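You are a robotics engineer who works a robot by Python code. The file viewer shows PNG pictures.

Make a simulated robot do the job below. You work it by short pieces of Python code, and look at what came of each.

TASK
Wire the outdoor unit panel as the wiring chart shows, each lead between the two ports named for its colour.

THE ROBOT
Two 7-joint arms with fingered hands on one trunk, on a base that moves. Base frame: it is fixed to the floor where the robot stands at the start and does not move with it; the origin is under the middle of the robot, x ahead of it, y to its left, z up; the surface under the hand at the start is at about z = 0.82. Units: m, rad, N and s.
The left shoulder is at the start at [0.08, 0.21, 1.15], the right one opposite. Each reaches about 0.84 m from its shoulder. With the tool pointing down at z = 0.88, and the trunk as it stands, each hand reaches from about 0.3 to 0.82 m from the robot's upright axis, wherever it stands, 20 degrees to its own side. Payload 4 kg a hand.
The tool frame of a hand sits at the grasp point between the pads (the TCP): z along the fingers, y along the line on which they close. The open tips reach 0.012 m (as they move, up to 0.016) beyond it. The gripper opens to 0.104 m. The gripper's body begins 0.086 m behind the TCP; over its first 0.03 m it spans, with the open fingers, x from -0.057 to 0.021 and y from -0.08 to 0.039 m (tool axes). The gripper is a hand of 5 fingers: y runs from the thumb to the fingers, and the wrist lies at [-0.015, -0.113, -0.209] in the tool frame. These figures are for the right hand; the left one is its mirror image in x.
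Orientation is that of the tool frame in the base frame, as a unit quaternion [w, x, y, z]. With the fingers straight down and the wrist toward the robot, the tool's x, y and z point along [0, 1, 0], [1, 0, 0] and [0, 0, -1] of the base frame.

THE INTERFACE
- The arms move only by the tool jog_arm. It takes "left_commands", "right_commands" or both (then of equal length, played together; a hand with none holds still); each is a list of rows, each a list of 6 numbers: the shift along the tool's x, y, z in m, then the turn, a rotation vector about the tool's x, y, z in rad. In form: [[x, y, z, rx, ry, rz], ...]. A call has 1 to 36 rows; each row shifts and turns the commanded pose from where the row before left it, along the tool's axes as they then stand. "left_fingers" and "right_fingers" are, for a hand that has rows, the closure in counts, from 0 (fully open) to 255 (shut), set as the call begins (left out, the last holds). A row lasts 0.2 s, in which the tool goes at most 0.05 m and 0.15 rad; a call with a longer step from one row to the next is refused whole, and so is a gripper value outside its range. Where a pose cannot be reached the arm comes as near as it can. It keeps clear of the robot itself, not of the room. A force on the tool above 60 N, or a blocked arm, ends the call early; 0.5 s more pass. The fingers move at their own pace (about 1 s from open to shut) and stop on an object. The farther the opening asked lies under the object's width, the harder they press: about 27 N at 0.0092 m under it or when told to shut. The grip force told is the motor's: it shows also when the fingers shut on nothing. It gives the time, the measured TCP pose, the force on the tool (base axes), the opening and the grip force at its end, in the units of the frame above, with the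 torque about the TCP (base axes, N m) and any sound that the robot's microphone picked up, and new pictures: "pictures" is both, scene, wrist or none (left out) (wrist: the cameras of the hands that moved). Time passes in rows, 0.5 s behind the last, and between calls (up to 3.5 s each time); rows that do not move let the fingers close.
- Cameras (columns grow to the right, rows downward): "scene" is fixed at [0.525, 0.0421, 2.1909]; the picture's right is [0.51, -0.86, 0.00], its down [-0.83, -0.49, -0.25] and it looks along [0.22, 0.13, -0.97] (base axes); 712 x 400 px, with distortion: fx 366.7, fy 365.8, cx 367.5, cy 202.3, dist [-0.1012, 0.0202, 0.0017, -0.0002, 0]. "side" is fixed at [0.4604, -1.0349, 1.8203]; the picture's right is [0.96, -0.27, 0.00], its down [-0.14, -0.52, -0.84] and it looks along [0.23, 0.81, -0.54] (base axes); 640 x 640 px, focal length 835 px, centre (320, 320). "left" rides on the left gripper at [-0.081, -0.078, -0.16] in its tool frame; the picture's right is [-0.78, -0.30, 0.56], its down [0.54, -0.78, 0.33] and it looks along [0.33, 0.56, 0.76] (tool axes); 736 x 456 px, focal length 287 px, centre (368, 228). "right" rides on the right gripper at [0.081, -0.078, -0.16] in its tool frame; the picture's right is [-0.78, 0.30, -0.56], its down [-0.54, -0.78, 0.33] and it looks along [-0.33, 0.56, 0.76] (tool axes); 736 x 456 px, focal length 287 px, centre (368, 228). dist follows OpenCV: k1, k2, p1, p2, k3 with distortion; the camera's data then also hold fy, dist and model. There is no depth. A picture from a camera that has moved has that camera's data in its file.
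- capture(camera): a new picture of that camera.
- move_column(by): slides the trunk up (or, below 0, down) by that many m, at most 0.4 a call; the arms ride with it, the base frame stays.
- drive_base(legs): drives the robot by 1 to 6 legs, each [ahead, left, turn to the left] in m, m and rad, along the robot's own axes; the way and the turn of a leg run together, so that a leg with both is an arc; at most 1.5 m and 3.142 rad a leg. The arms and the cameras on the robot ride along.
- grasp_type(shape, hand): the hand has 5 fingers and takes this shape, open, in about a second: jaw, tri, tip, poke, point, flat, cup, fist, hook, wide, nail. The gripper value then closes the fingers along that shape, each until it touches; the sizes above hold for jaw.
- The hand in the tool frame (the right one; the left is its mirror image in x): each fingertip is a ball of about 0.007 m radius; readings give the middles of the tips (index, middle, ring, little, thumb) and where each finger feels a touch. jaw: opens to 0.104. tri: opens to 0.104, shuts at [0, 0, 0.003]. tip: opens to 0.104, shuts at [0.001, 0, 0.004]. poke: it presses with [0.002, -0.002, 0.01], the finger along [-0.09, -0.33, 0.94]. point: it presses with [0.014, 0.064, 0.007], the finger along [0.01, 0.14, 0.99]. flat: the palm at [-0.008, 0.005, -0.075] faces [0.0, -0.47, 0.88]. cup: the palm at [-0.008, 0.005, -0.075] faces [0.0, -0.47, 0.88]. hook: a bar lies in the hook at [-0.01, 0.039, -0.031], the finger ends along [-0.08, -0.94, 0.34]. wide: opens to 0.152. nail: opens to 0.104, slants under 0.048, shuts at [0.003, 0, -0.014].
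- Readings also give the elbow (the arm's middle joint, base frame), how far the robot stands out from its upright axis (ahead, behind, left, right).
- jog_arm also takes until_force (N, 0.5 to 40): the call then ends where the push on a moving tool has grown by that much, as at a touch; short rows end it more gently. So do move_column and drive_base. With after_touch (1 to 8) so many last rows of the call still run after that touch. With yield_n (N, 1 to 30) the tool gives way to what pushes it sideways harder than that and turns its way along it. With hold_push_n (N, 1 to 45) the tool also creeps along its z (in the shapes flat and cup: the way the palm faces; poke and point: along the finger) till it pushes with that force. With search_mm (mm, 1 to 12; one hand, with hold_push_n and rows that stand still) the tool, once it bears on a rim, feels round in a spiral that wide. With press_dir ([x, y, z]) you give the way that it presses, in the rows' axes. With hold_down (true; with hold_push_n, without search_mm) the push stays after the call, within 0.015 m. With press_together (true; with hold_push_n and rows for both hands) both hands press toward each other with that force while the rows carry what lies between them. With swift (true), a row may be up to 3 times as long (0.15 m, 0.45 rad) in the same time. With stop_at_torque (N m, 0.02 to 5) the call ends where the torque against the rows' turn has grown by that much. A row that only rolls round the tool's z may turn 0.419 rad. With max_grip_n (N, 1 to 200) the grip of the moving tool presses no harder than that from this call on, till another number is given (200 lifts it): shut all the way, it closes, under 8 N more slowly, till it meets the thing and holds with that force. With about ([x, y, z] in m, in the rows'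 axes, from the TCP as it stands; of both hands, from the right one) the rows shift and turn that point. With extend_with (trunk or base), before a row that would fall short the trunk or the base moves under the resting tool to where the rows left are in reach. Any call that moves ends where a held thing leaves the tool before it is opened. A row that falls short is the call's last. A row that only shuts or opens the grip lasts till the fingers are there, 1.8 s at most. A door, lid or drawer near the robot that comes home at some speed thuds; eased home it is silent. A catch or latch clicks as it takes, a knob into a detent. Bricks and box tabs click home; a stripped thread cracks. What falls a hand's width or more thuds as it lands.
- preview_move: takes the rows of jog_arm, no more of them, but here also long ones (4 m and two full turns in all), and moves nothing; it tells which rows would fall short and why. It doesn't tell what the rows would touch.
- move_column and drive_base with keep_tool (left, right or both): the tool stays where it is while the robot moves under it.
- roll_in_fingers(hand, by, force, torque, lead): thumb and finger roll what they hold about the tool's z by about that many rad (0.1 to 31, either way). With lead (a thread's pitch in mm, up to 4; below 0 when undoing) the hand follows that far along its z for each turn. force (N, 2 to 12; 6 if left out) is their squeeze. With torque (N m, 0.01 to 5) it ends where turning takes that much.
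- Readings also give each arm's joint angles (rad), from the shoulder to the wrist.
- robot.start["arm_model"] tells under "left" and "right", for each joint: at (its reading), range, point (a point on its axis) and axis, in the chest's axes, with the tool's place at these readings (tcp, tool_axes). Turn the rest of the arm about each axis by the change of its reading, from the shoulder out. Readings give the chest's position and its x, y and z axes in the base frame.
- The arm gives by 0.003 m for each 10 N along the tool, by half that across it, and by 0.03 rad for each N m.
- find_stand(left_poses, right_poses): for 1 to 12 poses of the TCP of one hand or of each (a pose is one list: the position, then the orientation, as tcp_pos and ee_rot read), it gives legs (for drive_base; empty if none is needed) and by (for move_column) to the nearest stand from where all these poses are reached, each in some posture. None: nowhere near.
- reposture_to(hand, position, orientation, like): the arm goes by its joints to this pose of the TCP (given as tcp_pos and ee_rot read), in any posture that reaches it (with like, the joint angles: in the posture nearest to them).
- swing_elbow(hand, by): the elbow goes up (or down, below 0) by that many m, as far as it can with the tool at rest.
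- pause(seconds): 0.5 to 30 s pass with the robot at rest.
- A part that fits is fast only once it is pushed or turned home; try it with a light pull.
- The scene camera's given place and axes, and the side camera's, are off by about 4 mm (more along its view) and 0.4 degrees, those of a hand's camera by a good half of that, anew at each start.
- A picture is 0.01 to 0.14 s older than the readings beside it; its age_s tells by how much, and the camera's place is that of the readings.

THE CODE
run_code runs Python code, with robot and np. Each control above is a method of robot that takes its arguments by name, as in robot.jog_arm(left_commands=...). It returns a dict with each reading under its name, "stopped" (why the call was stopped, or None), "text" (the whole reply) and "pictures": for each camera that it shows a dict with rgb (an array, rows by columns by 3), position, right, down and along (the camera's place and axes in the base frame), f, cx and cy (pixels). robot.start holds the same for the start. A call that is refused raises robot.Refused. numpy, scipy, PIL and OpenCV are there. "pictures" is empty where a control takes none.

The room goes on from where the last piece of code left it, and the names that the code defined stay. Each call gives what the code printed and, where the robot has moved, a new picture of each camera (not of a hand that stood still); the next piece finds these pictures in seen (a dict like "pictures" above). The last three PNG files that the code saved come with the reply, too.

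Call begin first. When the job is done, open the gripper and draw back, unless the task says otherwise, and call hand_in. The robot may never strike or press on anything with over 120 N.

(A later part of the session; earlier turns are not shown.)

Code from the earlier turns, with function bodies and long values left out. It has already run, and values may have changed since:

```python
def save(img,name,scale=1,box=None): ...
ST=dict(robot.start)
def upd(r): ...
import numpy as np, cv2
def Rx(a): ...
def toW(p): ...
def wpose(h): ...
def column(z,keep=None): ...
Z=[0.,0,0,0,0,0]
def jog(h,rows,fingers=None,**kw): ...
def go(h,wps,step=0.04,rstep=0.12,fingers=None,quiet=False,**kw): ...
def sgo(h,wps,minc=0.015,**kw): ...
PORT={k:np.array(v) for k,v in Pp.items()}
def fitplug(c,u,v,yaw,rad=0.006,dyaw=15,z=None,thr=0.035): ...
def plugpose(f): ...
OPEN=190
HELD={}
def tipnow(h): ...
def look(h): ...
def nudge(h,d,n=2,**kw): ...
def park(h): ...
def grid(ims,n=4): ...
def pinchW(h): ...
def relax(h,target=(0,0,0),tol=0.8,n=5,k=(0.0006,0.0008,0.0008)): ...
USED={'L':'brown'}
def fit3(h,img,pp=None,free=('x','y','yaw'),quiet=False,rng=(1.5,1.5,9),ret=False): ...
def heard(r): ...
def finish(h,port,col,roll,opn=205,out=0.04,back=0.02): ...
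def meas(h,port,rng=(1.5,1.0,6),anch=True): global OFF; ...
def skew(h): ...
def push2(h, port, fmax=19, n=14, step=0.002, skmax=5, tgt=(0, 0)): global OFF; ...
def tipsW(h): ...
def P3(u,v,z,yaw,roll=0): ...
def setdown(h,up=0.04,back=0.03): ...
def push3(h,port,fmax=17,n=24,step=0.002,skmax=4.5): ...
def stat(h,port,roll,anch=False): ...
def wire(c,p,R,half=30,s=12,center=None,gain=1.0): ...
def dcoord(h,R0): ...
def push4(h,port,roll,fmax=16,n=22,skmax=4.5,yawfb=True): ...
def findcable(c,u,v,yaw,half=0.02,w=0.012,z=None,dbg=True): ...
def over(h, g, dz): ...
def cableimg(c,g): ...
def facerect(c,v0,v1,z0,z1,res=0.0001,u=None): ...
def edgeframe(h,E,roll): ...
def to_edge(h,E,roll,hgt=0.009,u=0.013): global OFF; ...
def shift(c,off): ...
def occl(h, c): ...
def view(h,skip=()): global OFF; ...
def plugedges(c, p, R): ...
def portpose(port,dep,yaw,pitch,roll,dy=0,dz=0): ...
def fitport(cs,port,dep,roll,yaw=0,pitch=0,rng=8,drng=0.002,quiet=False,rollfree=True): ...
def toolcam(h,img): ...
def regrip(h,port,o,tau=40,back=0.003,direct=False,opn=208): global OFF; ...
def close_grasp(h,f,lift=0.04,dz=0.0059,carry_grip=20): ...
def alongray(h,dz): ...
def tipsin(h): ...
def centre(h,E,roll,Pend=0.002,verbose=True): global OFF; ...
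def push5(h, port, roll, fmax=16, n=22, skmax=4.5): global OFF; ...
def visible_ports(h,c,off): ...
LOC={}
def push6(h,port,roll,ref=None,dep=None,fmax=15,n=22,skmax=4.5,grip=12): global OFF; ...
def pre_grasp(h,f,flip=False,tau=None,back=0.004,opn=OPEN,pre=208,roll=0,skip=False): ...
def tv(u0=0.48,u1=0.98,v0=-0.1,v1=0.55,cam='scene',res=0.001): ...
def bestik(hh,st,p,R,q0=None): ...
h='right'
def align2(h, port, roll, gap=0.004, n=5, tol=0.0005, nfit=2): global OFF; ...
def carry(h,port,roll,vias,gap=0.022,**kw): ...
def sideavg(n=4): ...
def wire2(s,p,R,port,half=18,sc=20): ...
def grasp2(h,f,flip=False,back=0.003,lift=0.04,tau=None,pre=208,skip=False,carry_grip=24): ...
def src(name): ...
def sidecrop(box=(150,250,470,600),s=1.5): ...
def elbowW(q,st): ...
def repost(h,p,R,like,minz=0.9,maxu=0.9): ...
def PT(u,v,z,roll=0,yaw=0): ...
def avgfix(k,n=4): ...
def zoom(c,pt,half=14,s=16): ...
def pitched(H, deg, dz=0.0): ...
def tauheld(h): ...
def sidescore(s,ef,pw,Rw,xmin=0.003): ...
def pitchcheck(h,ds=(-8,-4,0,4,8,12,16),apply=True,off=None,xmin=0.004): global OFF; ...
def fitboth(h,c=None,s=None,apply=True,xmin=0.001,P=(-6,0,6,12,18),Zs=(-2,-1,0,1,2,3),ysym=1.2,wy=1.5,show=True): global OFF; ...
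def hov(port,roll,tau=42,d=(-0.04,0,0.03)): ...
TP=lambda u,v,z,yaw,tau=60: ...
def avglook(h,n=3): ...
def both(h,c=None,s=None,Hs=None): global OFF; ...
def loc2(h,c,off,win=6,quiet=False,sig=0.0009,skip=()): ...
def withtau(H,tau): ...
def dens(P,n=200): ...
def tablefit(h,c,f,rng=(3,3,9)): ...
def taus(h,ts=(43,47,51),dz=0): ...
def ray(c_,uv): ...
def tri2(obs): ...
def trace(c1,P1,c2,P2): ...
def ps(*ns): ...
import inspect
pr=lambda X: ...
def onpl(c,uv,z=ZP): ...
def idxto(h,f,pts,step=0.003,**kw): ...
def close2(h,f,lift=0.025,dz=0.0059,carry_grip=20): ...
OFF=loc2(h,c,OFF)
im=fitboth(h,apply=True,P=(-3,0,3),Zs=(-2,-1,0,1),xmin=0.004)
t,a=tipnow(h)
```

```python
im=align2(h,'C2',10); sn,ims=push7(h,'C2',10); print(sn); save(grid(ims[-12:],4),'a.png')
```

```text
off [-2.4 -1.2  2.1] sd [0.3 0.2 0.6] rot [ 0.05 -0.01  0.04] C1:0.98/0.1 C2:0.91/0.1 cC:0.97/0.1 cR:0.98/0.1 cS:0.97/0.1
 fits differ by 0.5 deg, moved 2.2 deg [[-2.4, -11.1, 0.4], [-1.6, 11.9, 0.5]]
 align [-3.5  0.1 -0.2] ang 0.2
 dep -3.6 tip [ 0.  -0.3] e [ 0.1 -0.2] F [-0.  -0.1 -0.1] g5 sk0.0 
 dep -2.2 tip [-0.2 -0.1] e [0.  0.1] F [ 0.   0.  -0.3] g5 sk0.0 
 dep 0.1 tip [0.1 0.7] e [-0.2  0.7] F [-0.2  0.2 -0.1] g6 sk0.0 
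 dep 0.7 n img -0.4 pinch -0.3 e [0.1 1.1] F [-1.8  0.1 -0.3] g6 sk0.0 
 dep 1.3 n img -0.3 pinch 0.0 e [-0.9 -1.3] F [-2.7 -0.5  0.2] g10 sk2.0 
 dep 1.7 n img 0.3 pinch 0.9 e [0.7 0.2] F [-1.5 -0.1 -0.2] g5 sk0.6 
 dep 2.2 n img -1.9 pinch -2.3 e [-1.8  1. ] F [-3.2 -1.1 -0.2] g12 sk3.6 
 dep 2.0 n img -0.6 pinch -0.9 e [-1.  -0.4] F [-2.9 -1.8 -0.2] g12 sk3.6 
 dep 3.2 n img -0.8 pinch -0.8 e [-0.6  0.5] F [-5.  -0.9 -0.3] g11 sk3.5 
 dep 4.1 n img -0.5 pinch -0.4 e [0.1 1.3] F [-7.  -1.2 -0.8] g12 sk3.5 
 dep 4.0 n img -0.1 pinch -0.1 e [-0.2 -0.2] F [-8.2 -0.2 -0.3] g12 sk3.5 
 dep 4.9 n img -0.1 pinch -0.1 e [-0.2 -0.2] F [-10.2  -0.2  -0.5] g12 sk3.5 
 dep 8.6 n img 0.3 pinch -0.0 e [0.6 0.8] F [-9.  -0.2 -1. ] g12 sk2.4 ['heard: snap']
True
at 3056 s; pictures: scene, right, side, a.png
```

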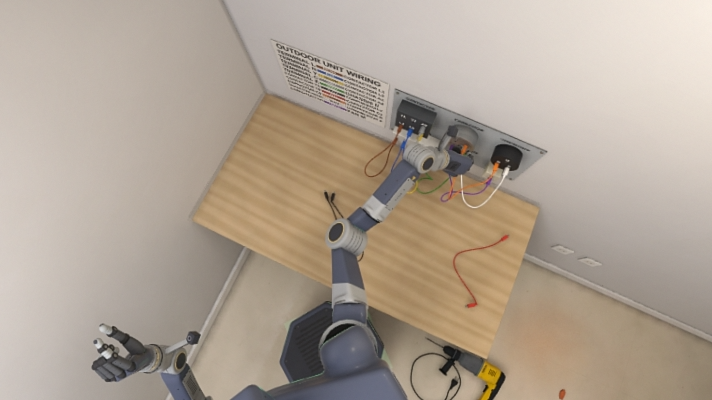

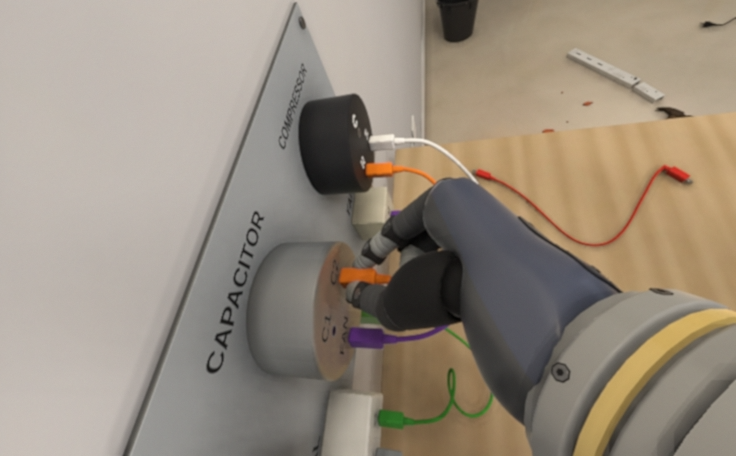

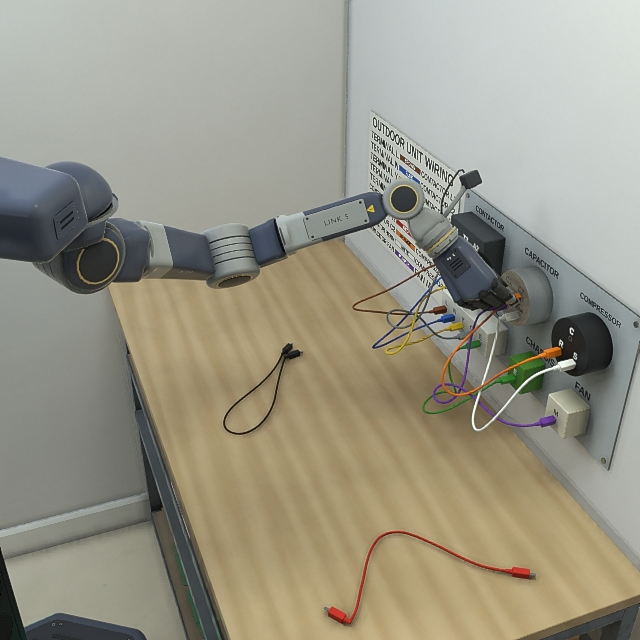

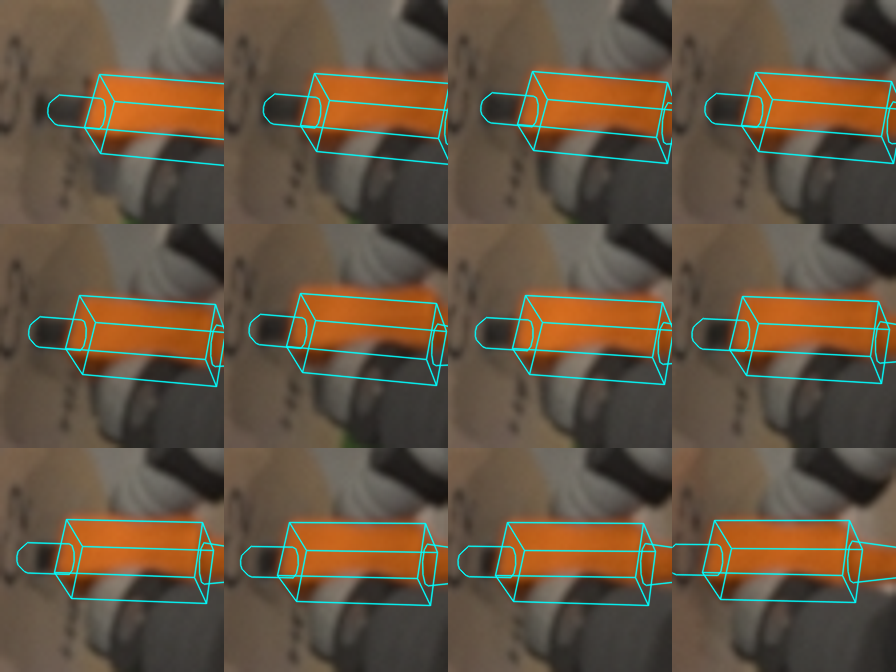

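```python
im=finish(h,'C2','orange',10,opn=210,out=0.03,back=0.02); save(im,'a.png')
p,R=wpose(h); sgo(h,[(p+[-0.05,0,0.04],R)],step=0.01,quiet=True,minc=0.005)
```

```text
seat F [-9.6 -0.4 -1. ] []
 pull F [4.5 0.3 1.6] moved -2.2
at 3073 s; pictures: scene, right, side, a.png
```

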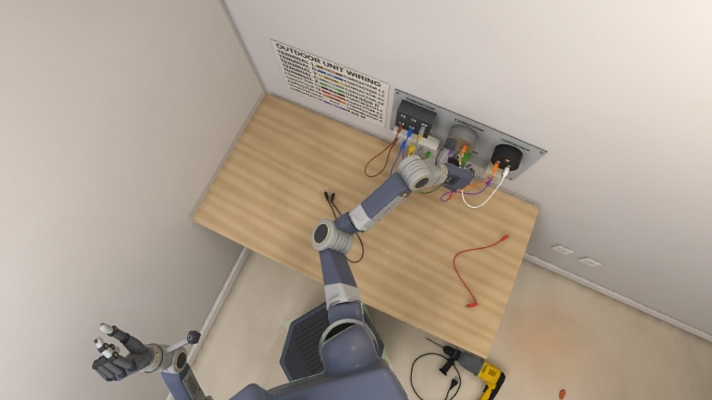

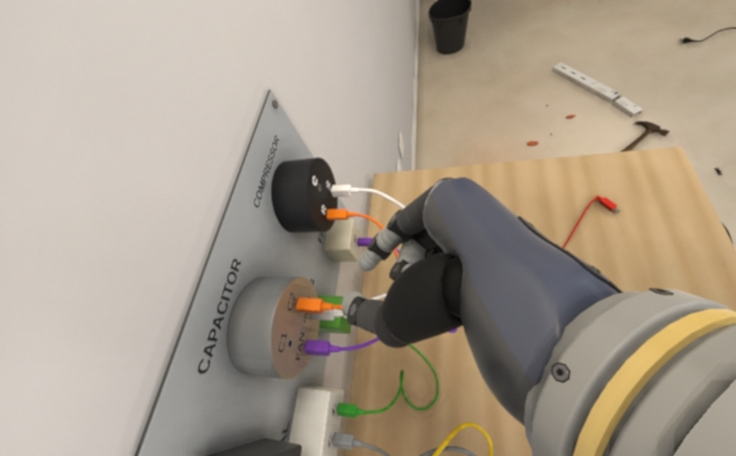

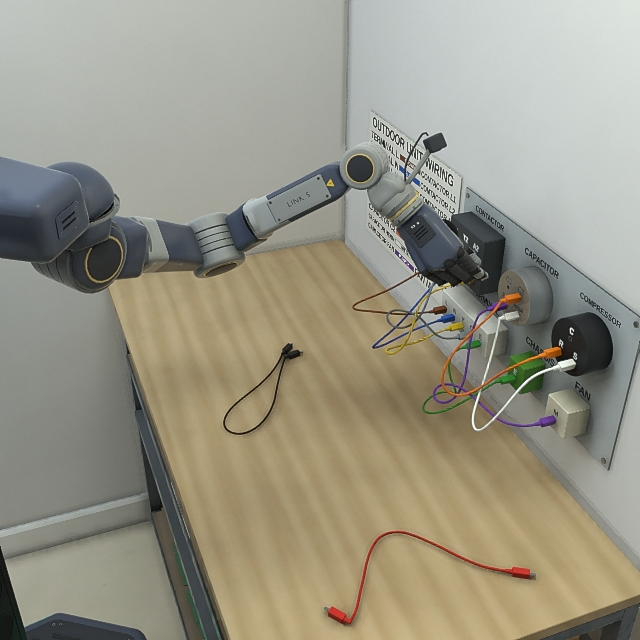

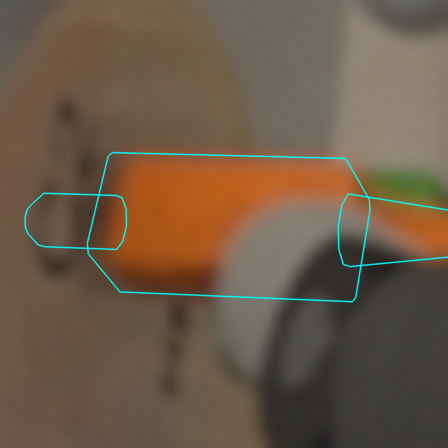

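```python
ps('fitport','view')
v1=view(h,()); ims=[]
for pt,rl in (('C2',10),('cR',-20),('FAN',0),('cS',0)):
    try:
        o=fitport([v1],pt,0.008,rl); print(pt,np.round(o,4)); ims.append(wire(v1,*portpose(pt,*o),half=24,s=8))
    except Exception as e: print(pt,e)
save(np.vstack(ims[:3]),'a.png')
```

```text
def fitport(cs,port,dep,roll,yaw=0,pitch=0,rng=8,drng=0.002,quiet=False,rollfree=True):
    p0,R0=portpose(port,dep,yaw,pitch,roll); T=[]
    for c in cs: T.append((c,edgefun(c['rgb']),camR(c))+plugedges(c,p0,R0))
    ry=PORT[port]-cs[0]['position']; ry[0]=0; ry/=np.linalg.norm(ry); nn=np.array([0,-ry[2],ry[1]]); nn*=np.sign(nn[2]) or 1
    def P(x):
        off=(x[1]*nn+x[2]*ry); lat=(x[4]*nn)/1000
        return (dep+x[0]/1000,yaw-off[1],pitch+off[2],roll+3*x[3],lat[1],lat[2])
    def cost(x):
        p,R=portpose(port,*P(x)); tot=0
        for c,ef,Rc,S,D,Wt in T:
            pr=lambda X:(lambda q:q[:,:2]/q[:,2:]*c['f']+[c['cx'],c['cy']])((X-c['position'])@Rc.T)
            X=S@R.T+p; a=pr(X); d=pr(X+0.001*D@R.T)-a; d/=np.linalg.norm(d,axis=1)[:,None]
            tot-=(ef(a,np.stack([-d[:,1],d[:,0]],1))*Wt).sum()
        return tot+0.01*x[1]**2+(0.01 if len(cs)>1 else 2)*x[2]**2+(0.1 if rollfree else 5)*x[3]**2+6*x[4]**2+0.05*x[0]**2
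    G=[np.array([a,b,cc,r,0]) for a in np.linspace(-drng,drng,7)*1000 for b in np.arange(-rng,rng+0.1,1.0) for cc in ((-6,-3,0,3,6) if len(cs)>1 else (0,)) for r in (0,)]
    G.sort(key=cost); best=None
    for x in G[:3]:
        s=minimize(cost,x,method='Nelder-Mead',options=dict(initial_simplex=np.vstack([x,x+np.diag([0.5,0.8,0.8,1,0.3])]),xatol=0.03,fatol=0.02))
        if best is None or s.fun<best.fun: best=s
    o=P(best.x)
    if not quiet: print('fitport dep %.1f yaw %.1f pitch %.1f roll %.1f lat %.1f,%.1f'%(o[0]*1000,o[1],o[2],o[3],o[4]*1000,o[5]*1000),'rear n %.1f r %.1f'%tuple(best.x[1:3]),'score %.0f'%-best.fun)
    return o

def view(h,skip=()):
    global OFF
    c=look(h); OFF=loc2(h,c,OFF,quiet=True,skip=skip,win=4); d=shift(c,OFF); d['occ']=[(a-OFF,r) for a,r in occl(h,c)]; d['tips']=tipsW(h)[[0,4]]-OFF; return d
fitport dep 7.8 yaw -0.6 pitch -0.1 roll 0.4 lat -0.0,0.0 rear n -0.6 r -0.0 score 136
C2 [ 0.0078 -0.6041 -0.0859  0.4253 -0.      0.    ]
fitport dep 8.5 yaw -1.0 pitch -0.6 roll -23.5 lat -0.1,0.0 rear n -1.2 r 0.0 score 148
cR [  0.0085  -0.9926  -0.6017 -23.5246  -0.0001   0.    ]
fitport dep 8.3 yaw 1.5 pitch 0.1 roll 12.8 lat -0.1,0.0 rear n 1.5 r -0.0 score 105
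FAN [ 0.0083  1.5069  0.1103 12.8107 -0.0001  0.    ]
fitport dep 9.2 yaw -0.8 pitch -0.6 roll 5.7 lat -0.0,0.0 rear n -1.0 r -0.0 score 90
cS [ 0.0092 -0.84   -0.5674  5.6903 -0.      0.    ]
at 3074 s; pictures: scene, side, a.png
```

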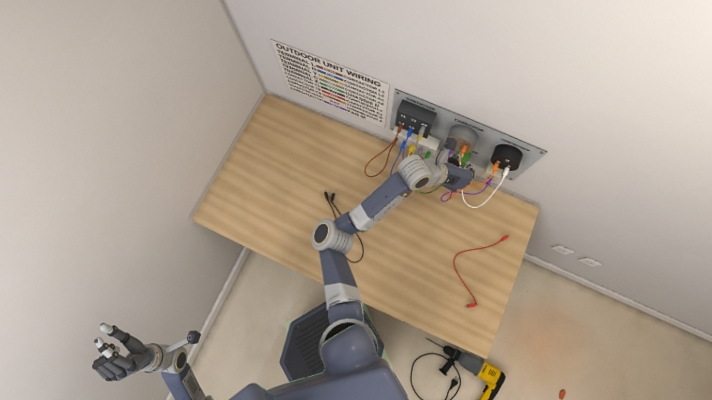

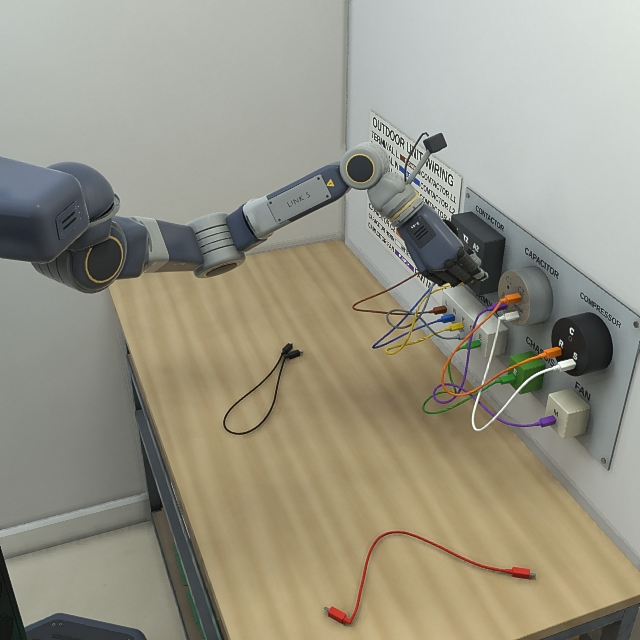

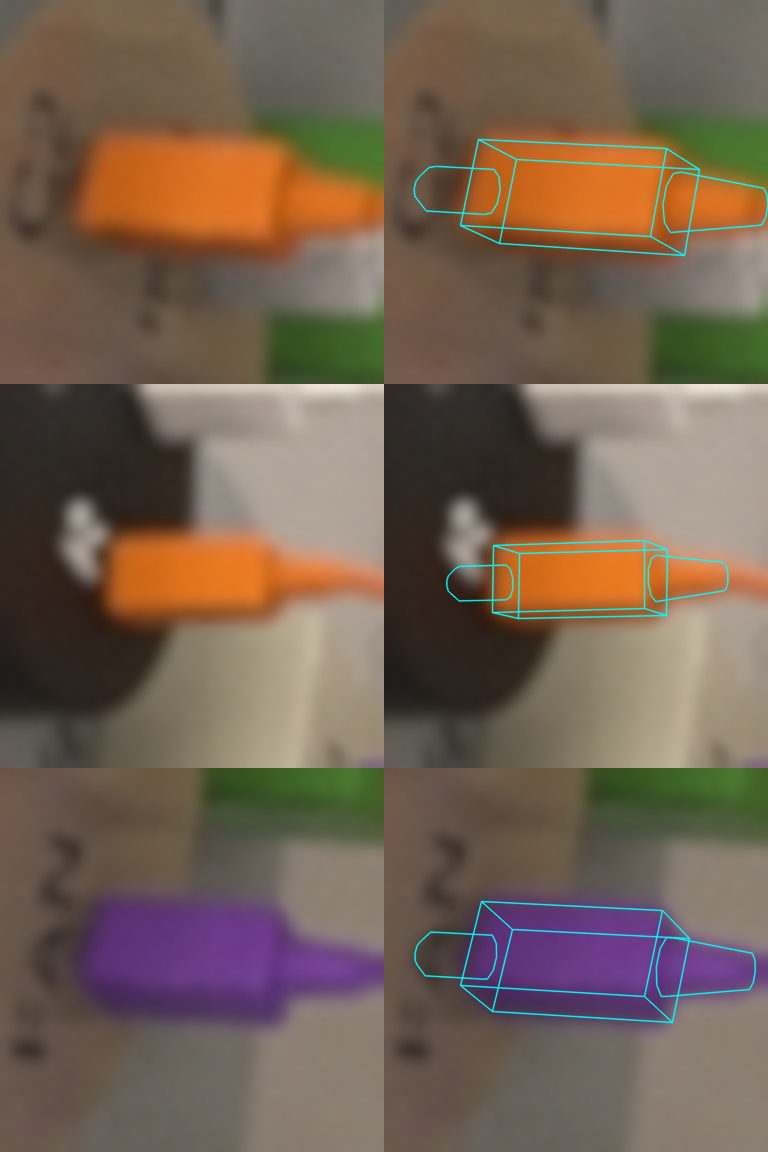

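```python
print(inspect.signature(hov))
vs=[]
for pt,rl in (('C2',10),('C2',40),('C2',-10)):
    p,R=hov(pt,rl); print(p)
    sgo(h,[(p+[-0.015,0,0.015],R)],step=0.01,rstep=0.08,quiet=True,minc=0.005,fingers=OPEN); v=view(h,()); vs.append(v); print(LOC['n'],(OFF*1000).round(1))
    for q,r_ in (('C2',0),('FAN',12),('cR',-22)):
        o=fitport([v],q,0.008,r_)
o=fitport(vs,'C2',0.008,0); o2=fitport(vs,'FAN',0.008,12)
save(np.vstack([wire(v,*portpose('C2',*o),half=24,s=7) for v in vs]),'a.png')
```

```text
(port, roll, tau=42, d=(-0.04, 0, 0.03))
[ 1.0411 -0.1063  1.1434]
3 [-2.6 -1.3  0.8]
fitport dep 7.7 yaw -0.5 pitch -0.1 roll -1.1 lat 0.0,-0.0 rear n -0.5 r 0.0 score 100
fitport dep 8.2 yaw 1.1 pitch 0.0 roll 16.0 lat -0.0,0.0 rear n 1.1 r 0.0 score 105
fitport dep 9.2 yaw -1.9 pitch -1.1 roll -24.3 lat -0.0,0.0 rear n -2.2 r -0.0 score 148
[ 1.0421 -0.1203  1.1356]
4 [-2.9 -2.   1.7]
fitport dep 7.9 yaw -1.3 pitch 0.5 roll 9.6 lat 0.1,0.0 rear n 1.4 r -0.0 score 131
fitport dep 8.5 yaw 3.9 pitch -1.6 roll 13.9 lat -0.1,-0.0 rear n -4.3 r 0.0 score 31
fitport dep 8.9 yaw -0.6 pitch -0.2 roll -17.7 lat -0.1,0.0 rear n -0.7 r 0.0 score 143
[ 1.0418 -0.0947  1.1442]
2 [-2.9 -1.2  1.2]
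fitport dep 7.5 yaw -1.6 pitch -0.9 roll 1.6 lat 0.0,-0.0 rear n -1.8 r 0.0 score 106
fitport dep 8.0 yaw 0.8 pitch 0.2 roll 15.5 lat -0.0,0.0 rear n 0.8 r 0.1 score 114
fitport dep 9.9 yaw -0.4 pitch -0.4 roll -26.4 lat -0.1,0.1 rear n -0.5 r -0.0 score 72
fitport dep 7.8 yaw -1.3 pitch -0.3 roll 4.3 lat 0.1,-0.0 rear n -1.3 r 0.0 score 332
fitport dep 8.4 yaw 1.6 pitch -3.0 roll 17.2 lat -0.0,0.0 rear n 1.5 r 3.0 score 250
at 3081 s; pictures: scene, right, side, a.png
```

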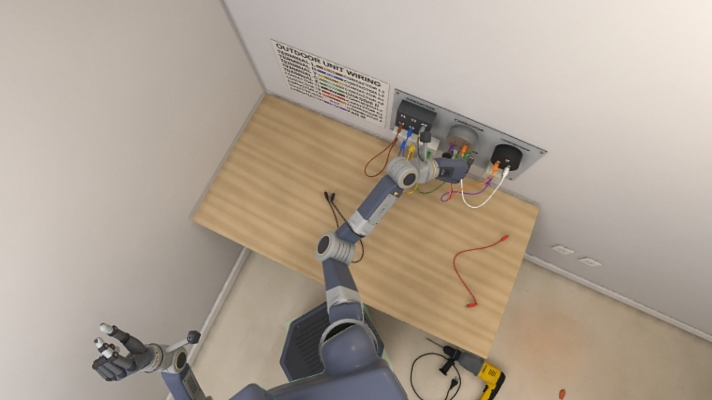

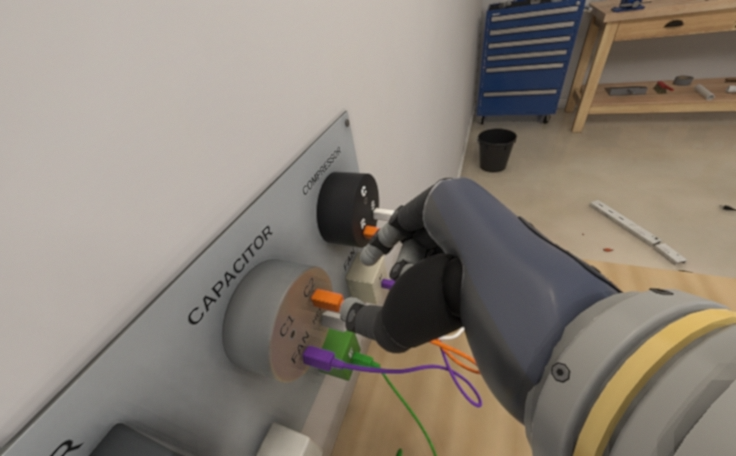

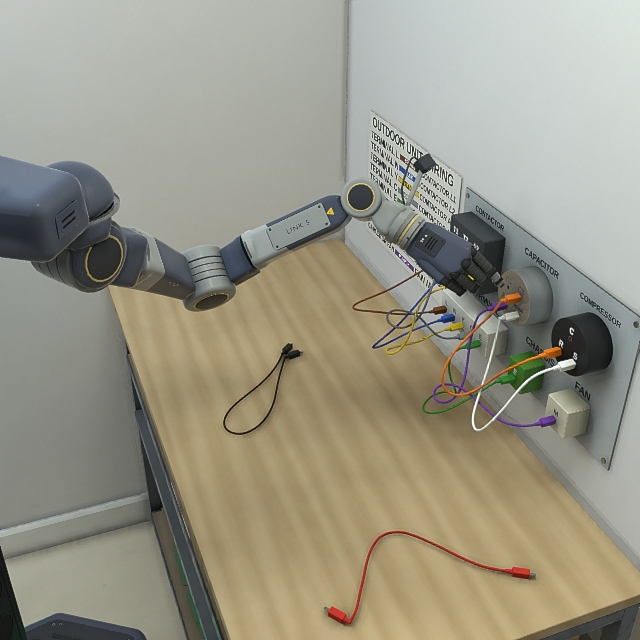

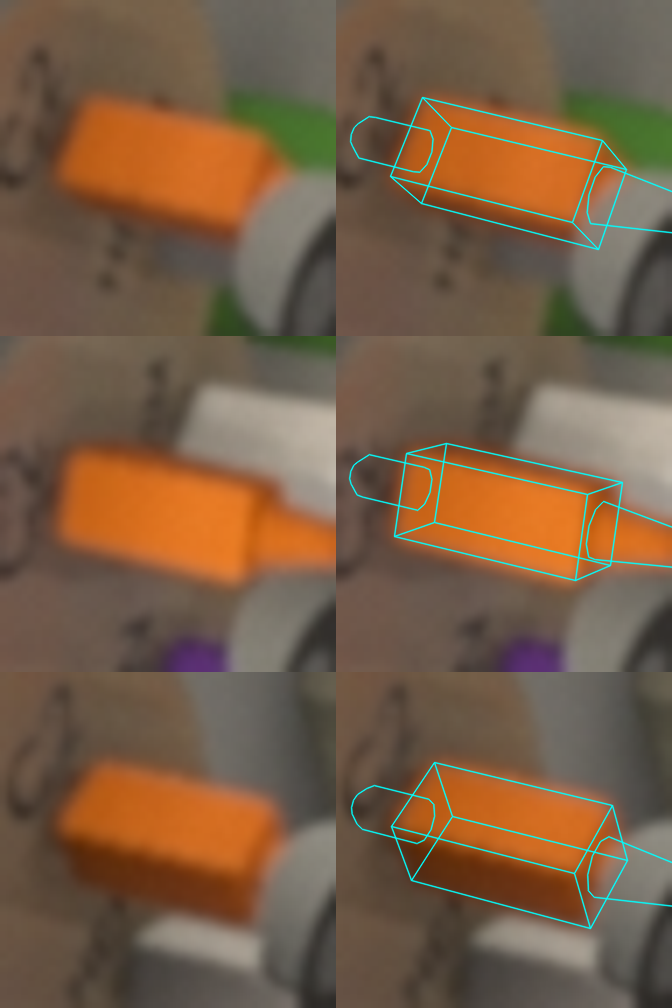

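```python
ps('push2','relax')
o=fitport(vs,'C2',0.008,3); o=(o[0],o[1],o[2],5.0,0,0)
v=regrip(h,'C2',o,tau=42,back=0.006); save(wire(v,*portpose('C2',*o),half=32,s=7),'a.png')
```

```text
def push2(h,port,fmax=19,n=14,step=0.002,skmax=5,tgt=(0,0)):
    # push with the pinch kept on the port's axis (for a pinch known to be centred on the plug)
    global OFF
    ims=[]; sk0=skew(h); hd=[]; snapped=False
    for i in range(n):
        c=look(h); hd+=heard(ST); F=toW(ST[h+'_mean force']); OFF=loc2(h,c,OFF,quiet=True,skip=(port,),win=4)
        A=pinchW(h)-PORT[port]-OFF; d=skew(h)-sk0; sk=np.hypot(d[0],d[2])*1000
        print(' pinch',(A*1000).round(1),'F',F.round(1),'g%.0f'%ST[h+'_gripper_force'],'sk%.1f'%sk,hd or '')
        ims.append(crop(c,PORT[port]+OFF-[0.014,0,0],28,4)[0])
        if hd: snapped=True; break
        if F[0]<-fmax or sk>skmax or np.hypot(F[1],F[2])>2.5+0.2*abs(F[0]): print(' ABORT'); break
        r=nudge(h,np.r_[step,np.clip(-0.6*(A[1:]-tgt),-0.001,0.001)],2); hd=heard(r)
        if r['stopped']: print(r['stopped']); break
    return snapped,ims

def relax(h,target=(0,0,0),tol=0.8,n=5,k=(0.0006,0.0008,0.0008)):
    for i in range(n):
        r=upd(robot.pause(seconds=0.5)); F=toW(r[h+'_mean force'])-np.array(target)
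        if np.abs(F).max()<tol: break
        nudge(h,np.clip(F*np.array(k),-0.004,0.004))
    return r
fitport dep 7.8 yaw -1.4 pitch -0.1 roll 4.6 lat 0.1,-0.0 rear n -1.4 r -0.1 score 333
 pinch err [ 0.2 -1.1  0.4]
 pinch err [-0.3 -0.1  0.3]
at 3087 s; pictures: scene, right, side, a.png
```

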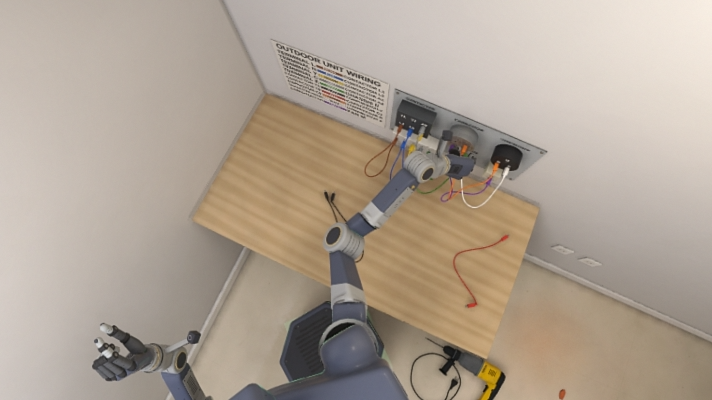

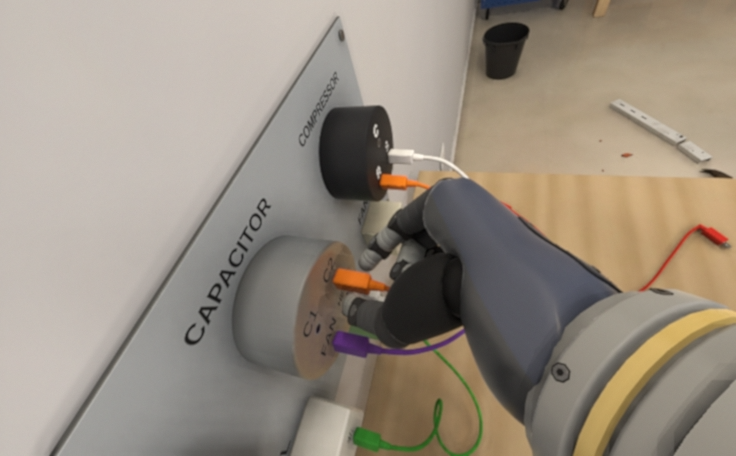

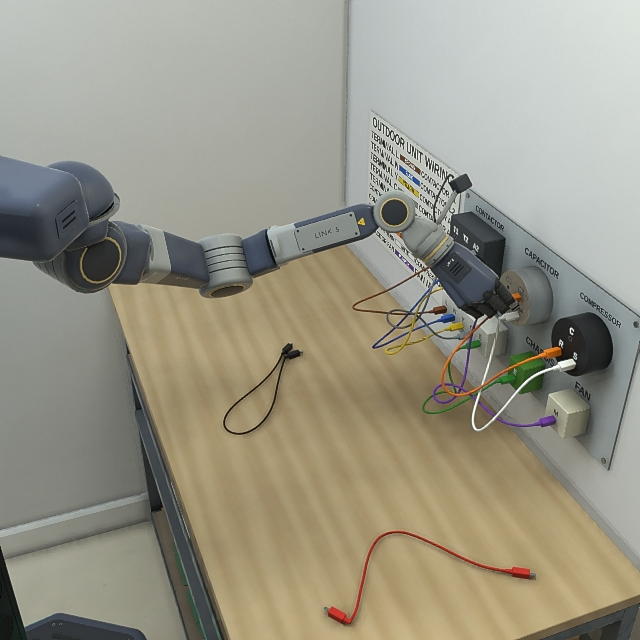

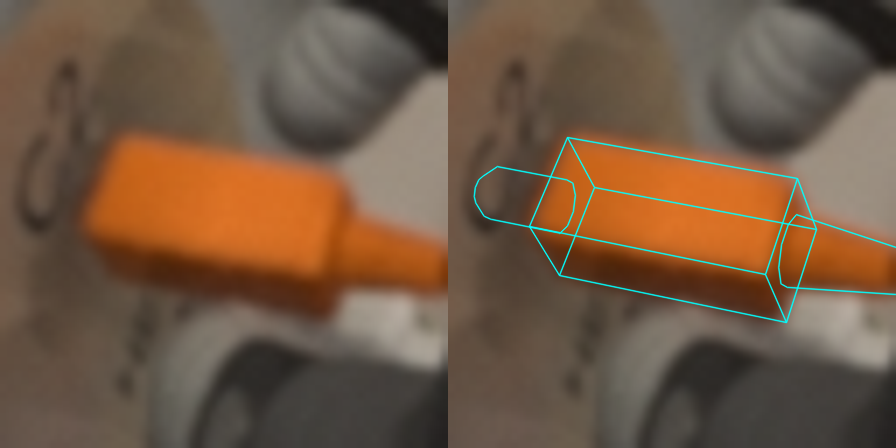

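```python
v=view(h,('C2',)); print('before',round(fitport([v],'C2',0.008,5,quiet=True)[0]*1000,2))
jog(h,[Z]*5,fingers=255,max_grip_n=8); relax(h,(0,0,0),tol=1.0,n=3); jog(h,[Z]*2,fingers=255,max_grip_n=13)
for i in range(8):
    v=view(h,('C2',)); F=toW(ST[h+'_mean force']); o=fitport([v],'C2',0.008,5,quiet=True); print('dep %.2f'%(o[0]*1000),F.round(1),((v['tips'].mean(0)-PORT['C2'])*1000).round(1),heard(ST))
    if F[0]<-10 or np.hypot(F[1],F[2])>3.5: break
    r=nudge(h,[0.0013,0.0003*F[1],0.0003*F[2]],2); print(heard(r),end='')
save(wire(v,*portpose('C2',*o),half=32,s=7),'a.png')
```

```text
before 7.97
dep 7.99 [ 0.3 -0.   0.1] [-19.5  -0.1  -0. ] []
[]dep 7.87 [-2.6 -0.2 -0.2] [-19.2   0.1  -0.7] []
[]dep 7.92 [-2.6 -0.3 -0.1] [-19.2   0.1  -0.8] []
[]dep 7.92 [-4.9 -0.3 -0.2] [-18.8  -0.3   0.3] []
[]dep 7.92 [-7.1 -0.5  0.1] [-18.4  -0.2  -0. ] []
[]dep 7.91 [-7.8  0.  -0.1] [-18.3  -0.2  -0.1] []
[]dep 8.71 [-9.9  0.1 -0.6] [-17.2  -0.4  -0.3] []
[]dep 8.78 [-11.9   0.6   0.1] [-16.8  -0.1  -0.3] []
at 3099 s; pictures: scene, right, side, a.png
```

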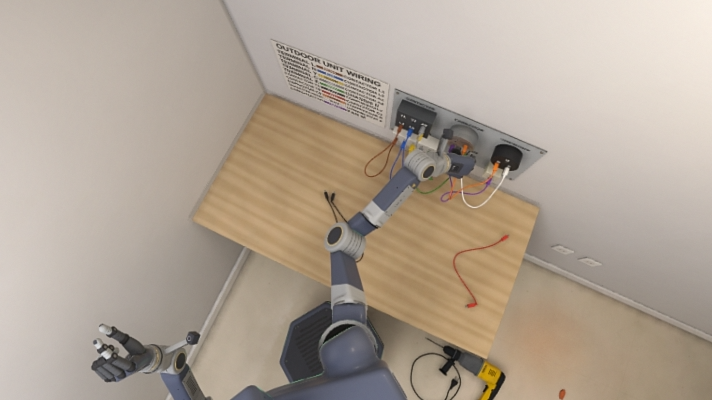

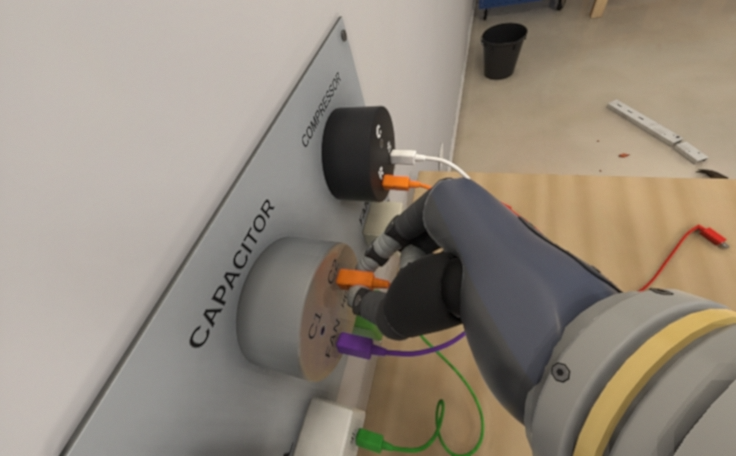

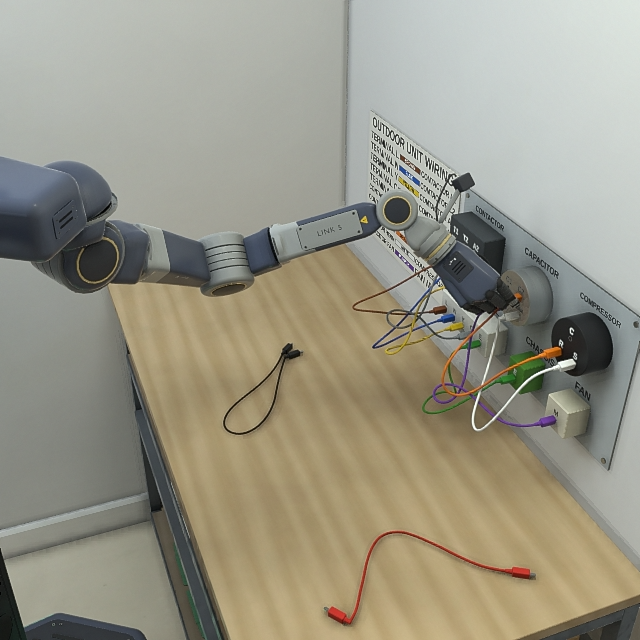

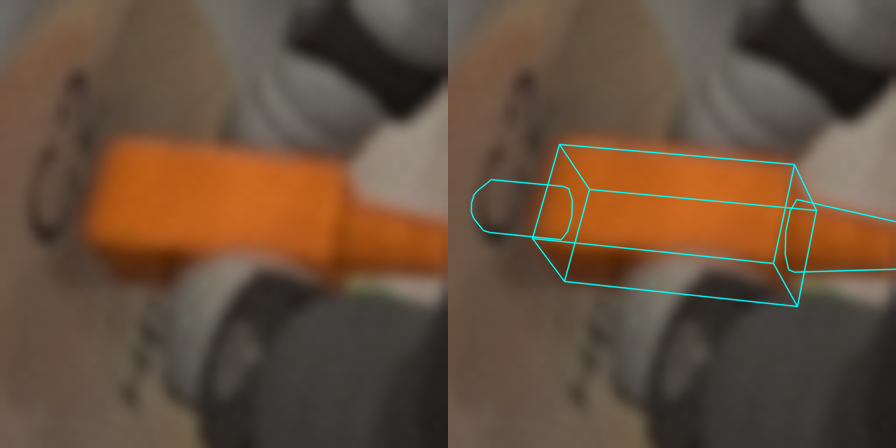

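```python
relax(h,(-1,0,0),tol=1.0,n=6,k=(0.0005,0.0006,0.0006)); v=view(h,('C2',)); print('relaxed',round(fitport([v],'C2',0.008,5,quiet=True)[0]*1000,2),toW(ST[h+'_mean force']))
jog(h,[Z]*3,fingers=208); v=view(h,('C2',)); print('open',round(fitport([v],'C2',0.008,5,quiet=True)[0]*1000,2))
p,R=wpose(h); up=Rx(np.radians(5))@[0,0,1]
go(h,[(p+up*0.015-[0.01,0,0],None),(p+up*0.03-[0.02,0,0],None)],step=0.006,until_force=8,quiet=True)
p,R=hov('C2',10); sgo(h,[(p+[-0.015,0,0.015],R)],step=0.01,rstep=0.08,quiet=True,minc=0.005,fingers=OPEN); v=view(h,())
for q,r_ in (('C2',3),('FAN',14),('cR',-22)): o=fitport([v],q,0.008,r_)
```

```text
relaxed 9.1 [0.1958 1.0558 0.46  ]
open 8.88
fitport dep 8.7 yaw 1.7 pitch 0.3 roll 0.2 lat -0.0,0.0 rear n 1.7 r 0.0 score 109
fitport dep 8.5 yaw 1.1 pitch 0.1 roll 16.5 lat -0.0,0.0 rear n 1.1 r -0.0 score 105
fitport dep 8.8 yaw -1.6 pitch -1.1 roll -25.6 lat -0.1,0.1 rear n -1.9 r 0.0 score 150
at 3109 s; pictures: scene, right, side
```

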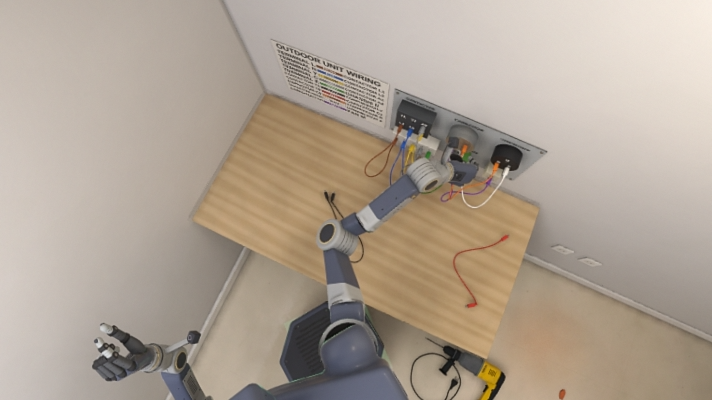

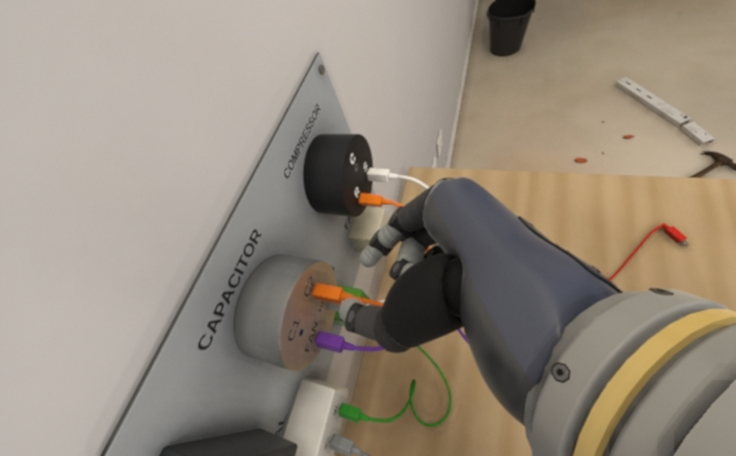

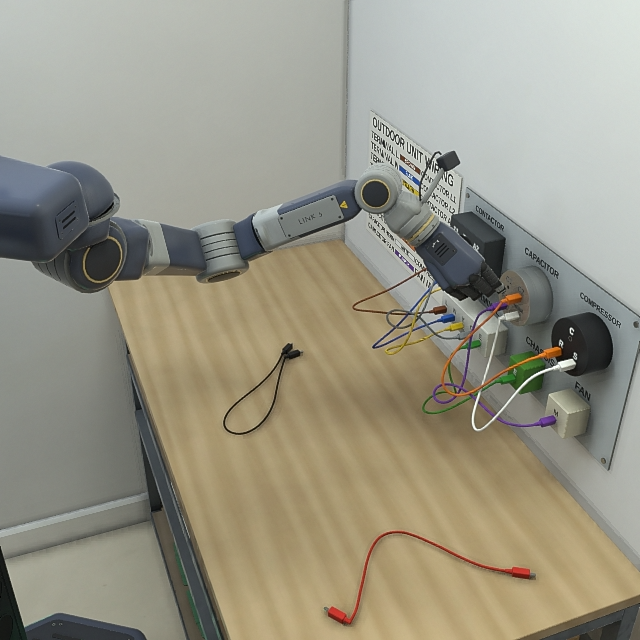

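```python
def depths(v,ports,show=True):
    out={}; ims=[]
    for q in ports:
        best=None
        for rl in (-30,-10,10,30):
            import io,contextlib
            b=io.StringIO()
            with contextlib.redirect_stdout(b): o=fitport([v],q,0.0085,rl,rng=4,drng=0.0015)
            sc=float(b.getvalue().split('score')[1])
            if best is None or sc>best[0]: best=(sc,o)
        out[q]=best; ims.append(wire(v,*portpose(q,*best[1]),half=22,s=5))
    print({q:'%.1f (r%.0f s%.0f)'%(b[1][0]*1000,b[1][3],b[0]) for q,b in out.items()})
    return out,ims
print({k:v_.round(3).tolist() for k,v_ in PORT.items()})
allims=[]
for vv,rl in ((0.04,10),(0.10,-5),(0.10,25)):
    p,R=hov('A2',rl); p=p+[-0.02,vv-PORT['A2'][1],0.025]
    sgo(h,[(p,R)],step=0.015,rstep=0.08,quiet=True,minc=0.005,fingers=OPEN); v=view(h,()); print(LOC['n'],(OFF*1000).round(1))
    o_,ims=depths(v,['L1','L2','A1','A2']); allims.append(np.vstack(ims))
save(np.hstack(allims),'a.png')
```

```text
{'A1': [1.087, 0.05, 1.068], 'A2': [1.087, 0.05, 1.119], 'C': [1.087, 0.034, 0.957], 'C1': [1.087, -0.062, 1.111], 'C2': [1.087, -0.098, 1.111], 'E': [1.087, 0.002, 0.957], 'FAN': [1.087, -0.061, 1.076], 'HERM': [1.087, -0.098, 1.076], 'L': [1.087, 0.13, 0.957], 'L1': [1.087, 0.122, 1.068], 'L2': [1.087, 0.086, 1.068], 'M': [1.088, -0.235, 0.957], 'N': [1.087, 0.098, 0.957], 'T1': [1.087, 0.122, 1.119], 'T2': [1.087, 0.086, 1.119], 'Y': [1.087, 0.066, 0.957], 'cC': [1.088, -0.235, 1.115], 'cR': [1.088, -0.217, 1.08], 'cS': [1.088, -0.253, 1.081], 'chE': [1.087, -0.115, 0.957]}
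6 [-2.3 -2.7  1.9]
{'L1': '9.6 (r1 s119)', 'L2': '8.5 (r-26 s119)', 'A1': '8.1 (r22 s35)', 'A2': '8.5 (r28 s83)'}
5 [-2.6 -2.8  1.1]
{'L1': '9.3 (r-6 s105)', 'L2': '8.9 (r-34 s35)', 'A1': '8.2 (r-33 s98)', 'A2': '8.6 (r26 s70)'}
5 [-1.8 -1.9  1.1]
{'L1': '9.1 (r11 s17)', 'L2': '9.0 (r-12 s109)', 'A1': '8.2 (r-11 s69)', 'A2': '8.0 (r28 s101)'}
at 3117 s; pictures: scene, right, side, a.png
```

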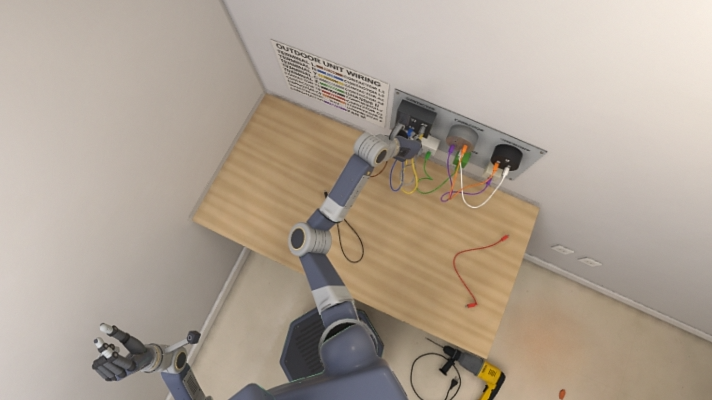

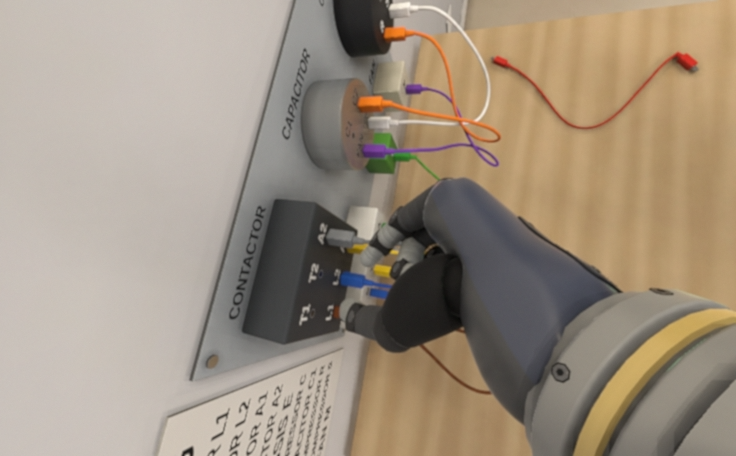

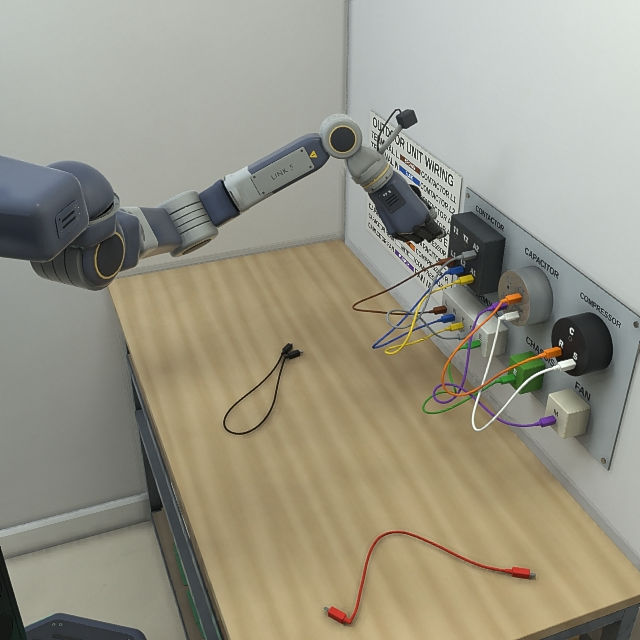

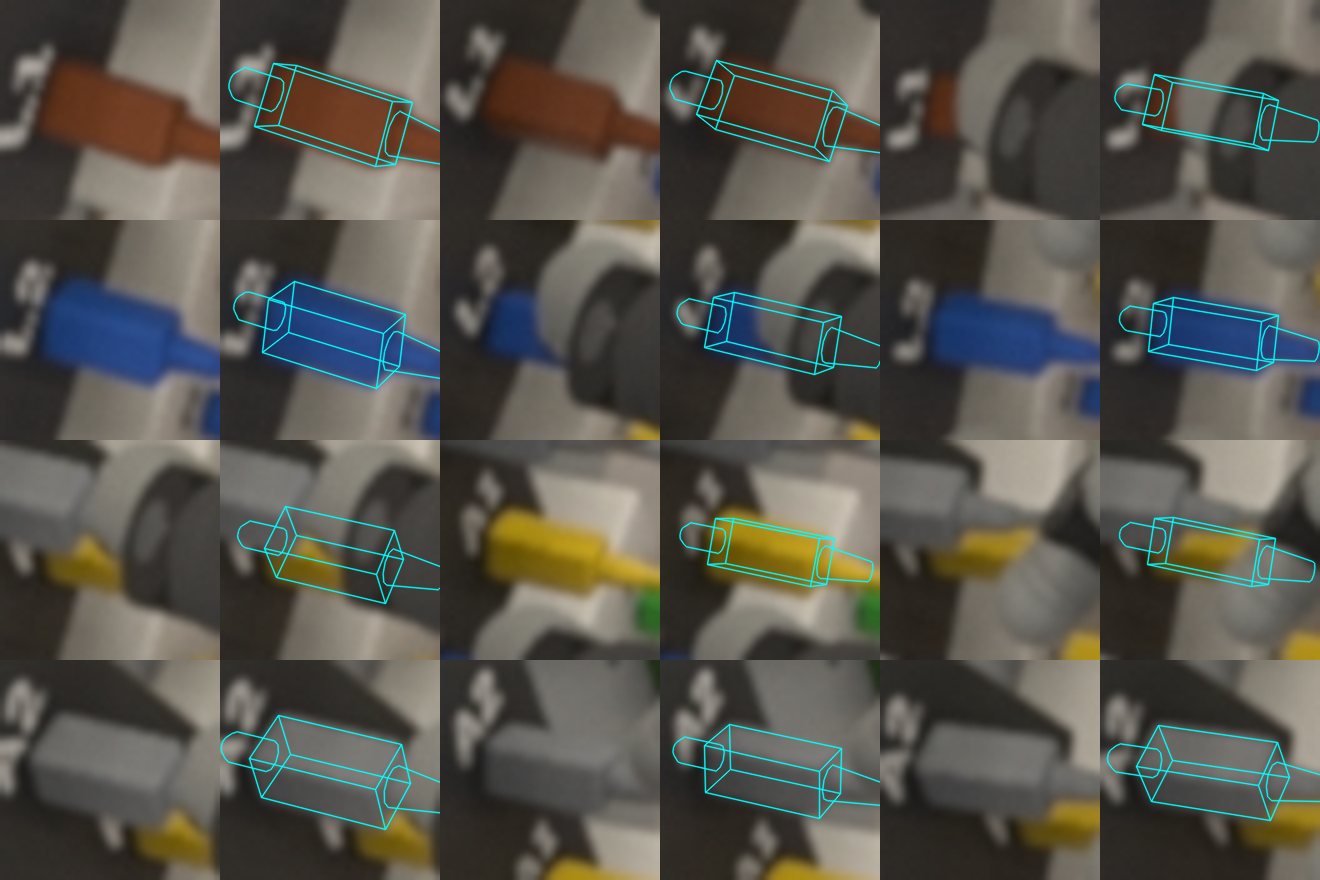

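```python
def seat(h,fN=11.0,n=7):
    for i in range(n):
        r=upd(robot.pause(seconds=0.5)); F=toW(r[h+'_mean force'])
        if F[0]<-fN or np.hypot(F[1],F[2])>3.5: break
        nudge(h,[float(np.clip(0.0005*(fN+1+F[0]),0.0008,0.003)),0.0003*F[1],0.0003*F[2]],2)
    return F
def finish2(h,port,col,roll,opn=210,out=0.03,back=0.02):
    print(' seat F',seat(h,10.5,3).round(1)); u0=pinchW(h)[0]
    r=relax(h,(3.2,0,0),tol=0.9,n=7,k=(0.0004,0.0006,0.0006)); F=toW(r[h+'_mean force']); print(' pull F',F.round(1),'moved %.1f'%((pinchW(h)[0]-u0)*1000))
    if F[0]<2: raise Exception('pull test failed')
    print(' reseat F',seat(h,10.5).round(1),'pinch',((pinchW(h)-PORT[port]-OFF)*1000).round(1))
    r=relax(h,(-1,0,0),tol=1.0,n=6,k=(0.0004,0.0006,0.0006))
    r=jog(h,[Z]*3,fingers=opn); HELD.pop(h,None); USED[port]=col
    v=view(h,(port,)); o=fitport([v],port,0.0085,roll,rng=4)
    p,R=wpose(h); up=Rx(np.radians(roll))@[0,0,1]
    r=go(h,[(p+up*0.5*out-[0.5*back,0,0],None),(p+up*out-[back,0,0],None)],step=0.006,until_force=8,quiet=True)
    return wire(v,*portpose(port,*o),half=32,s=7)
sgo(h,[TP(0.92,0.02,1.20,0,50),TP(0.82,-0.18,1.12,-10,50),TP(0.82,-0.33,0.98,-28,45)],step=0.025,rstep=0.08,quiet=True,fingers=OPEN)
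column(1.26,keep=h); c=look(h); print(ST[h+'_joint angles'],toW(ST[h+'_elbow']))
f=tuple(round(float(x),4) for x in fitplug(c,0.94,-0.39,-28)); print(f); save(wire(c,*plugpose(f),half=30,s=8),'a.png')
```

```text
[0.513, 0.705, 1.264, 1.641, -1.082, -0.923, 1.492] [0.5709 0.0795 1.0287]
(0.9378, -0.3902, -33.2351)
at 3124 s; pictures: scene, right, left, side, a.png
```

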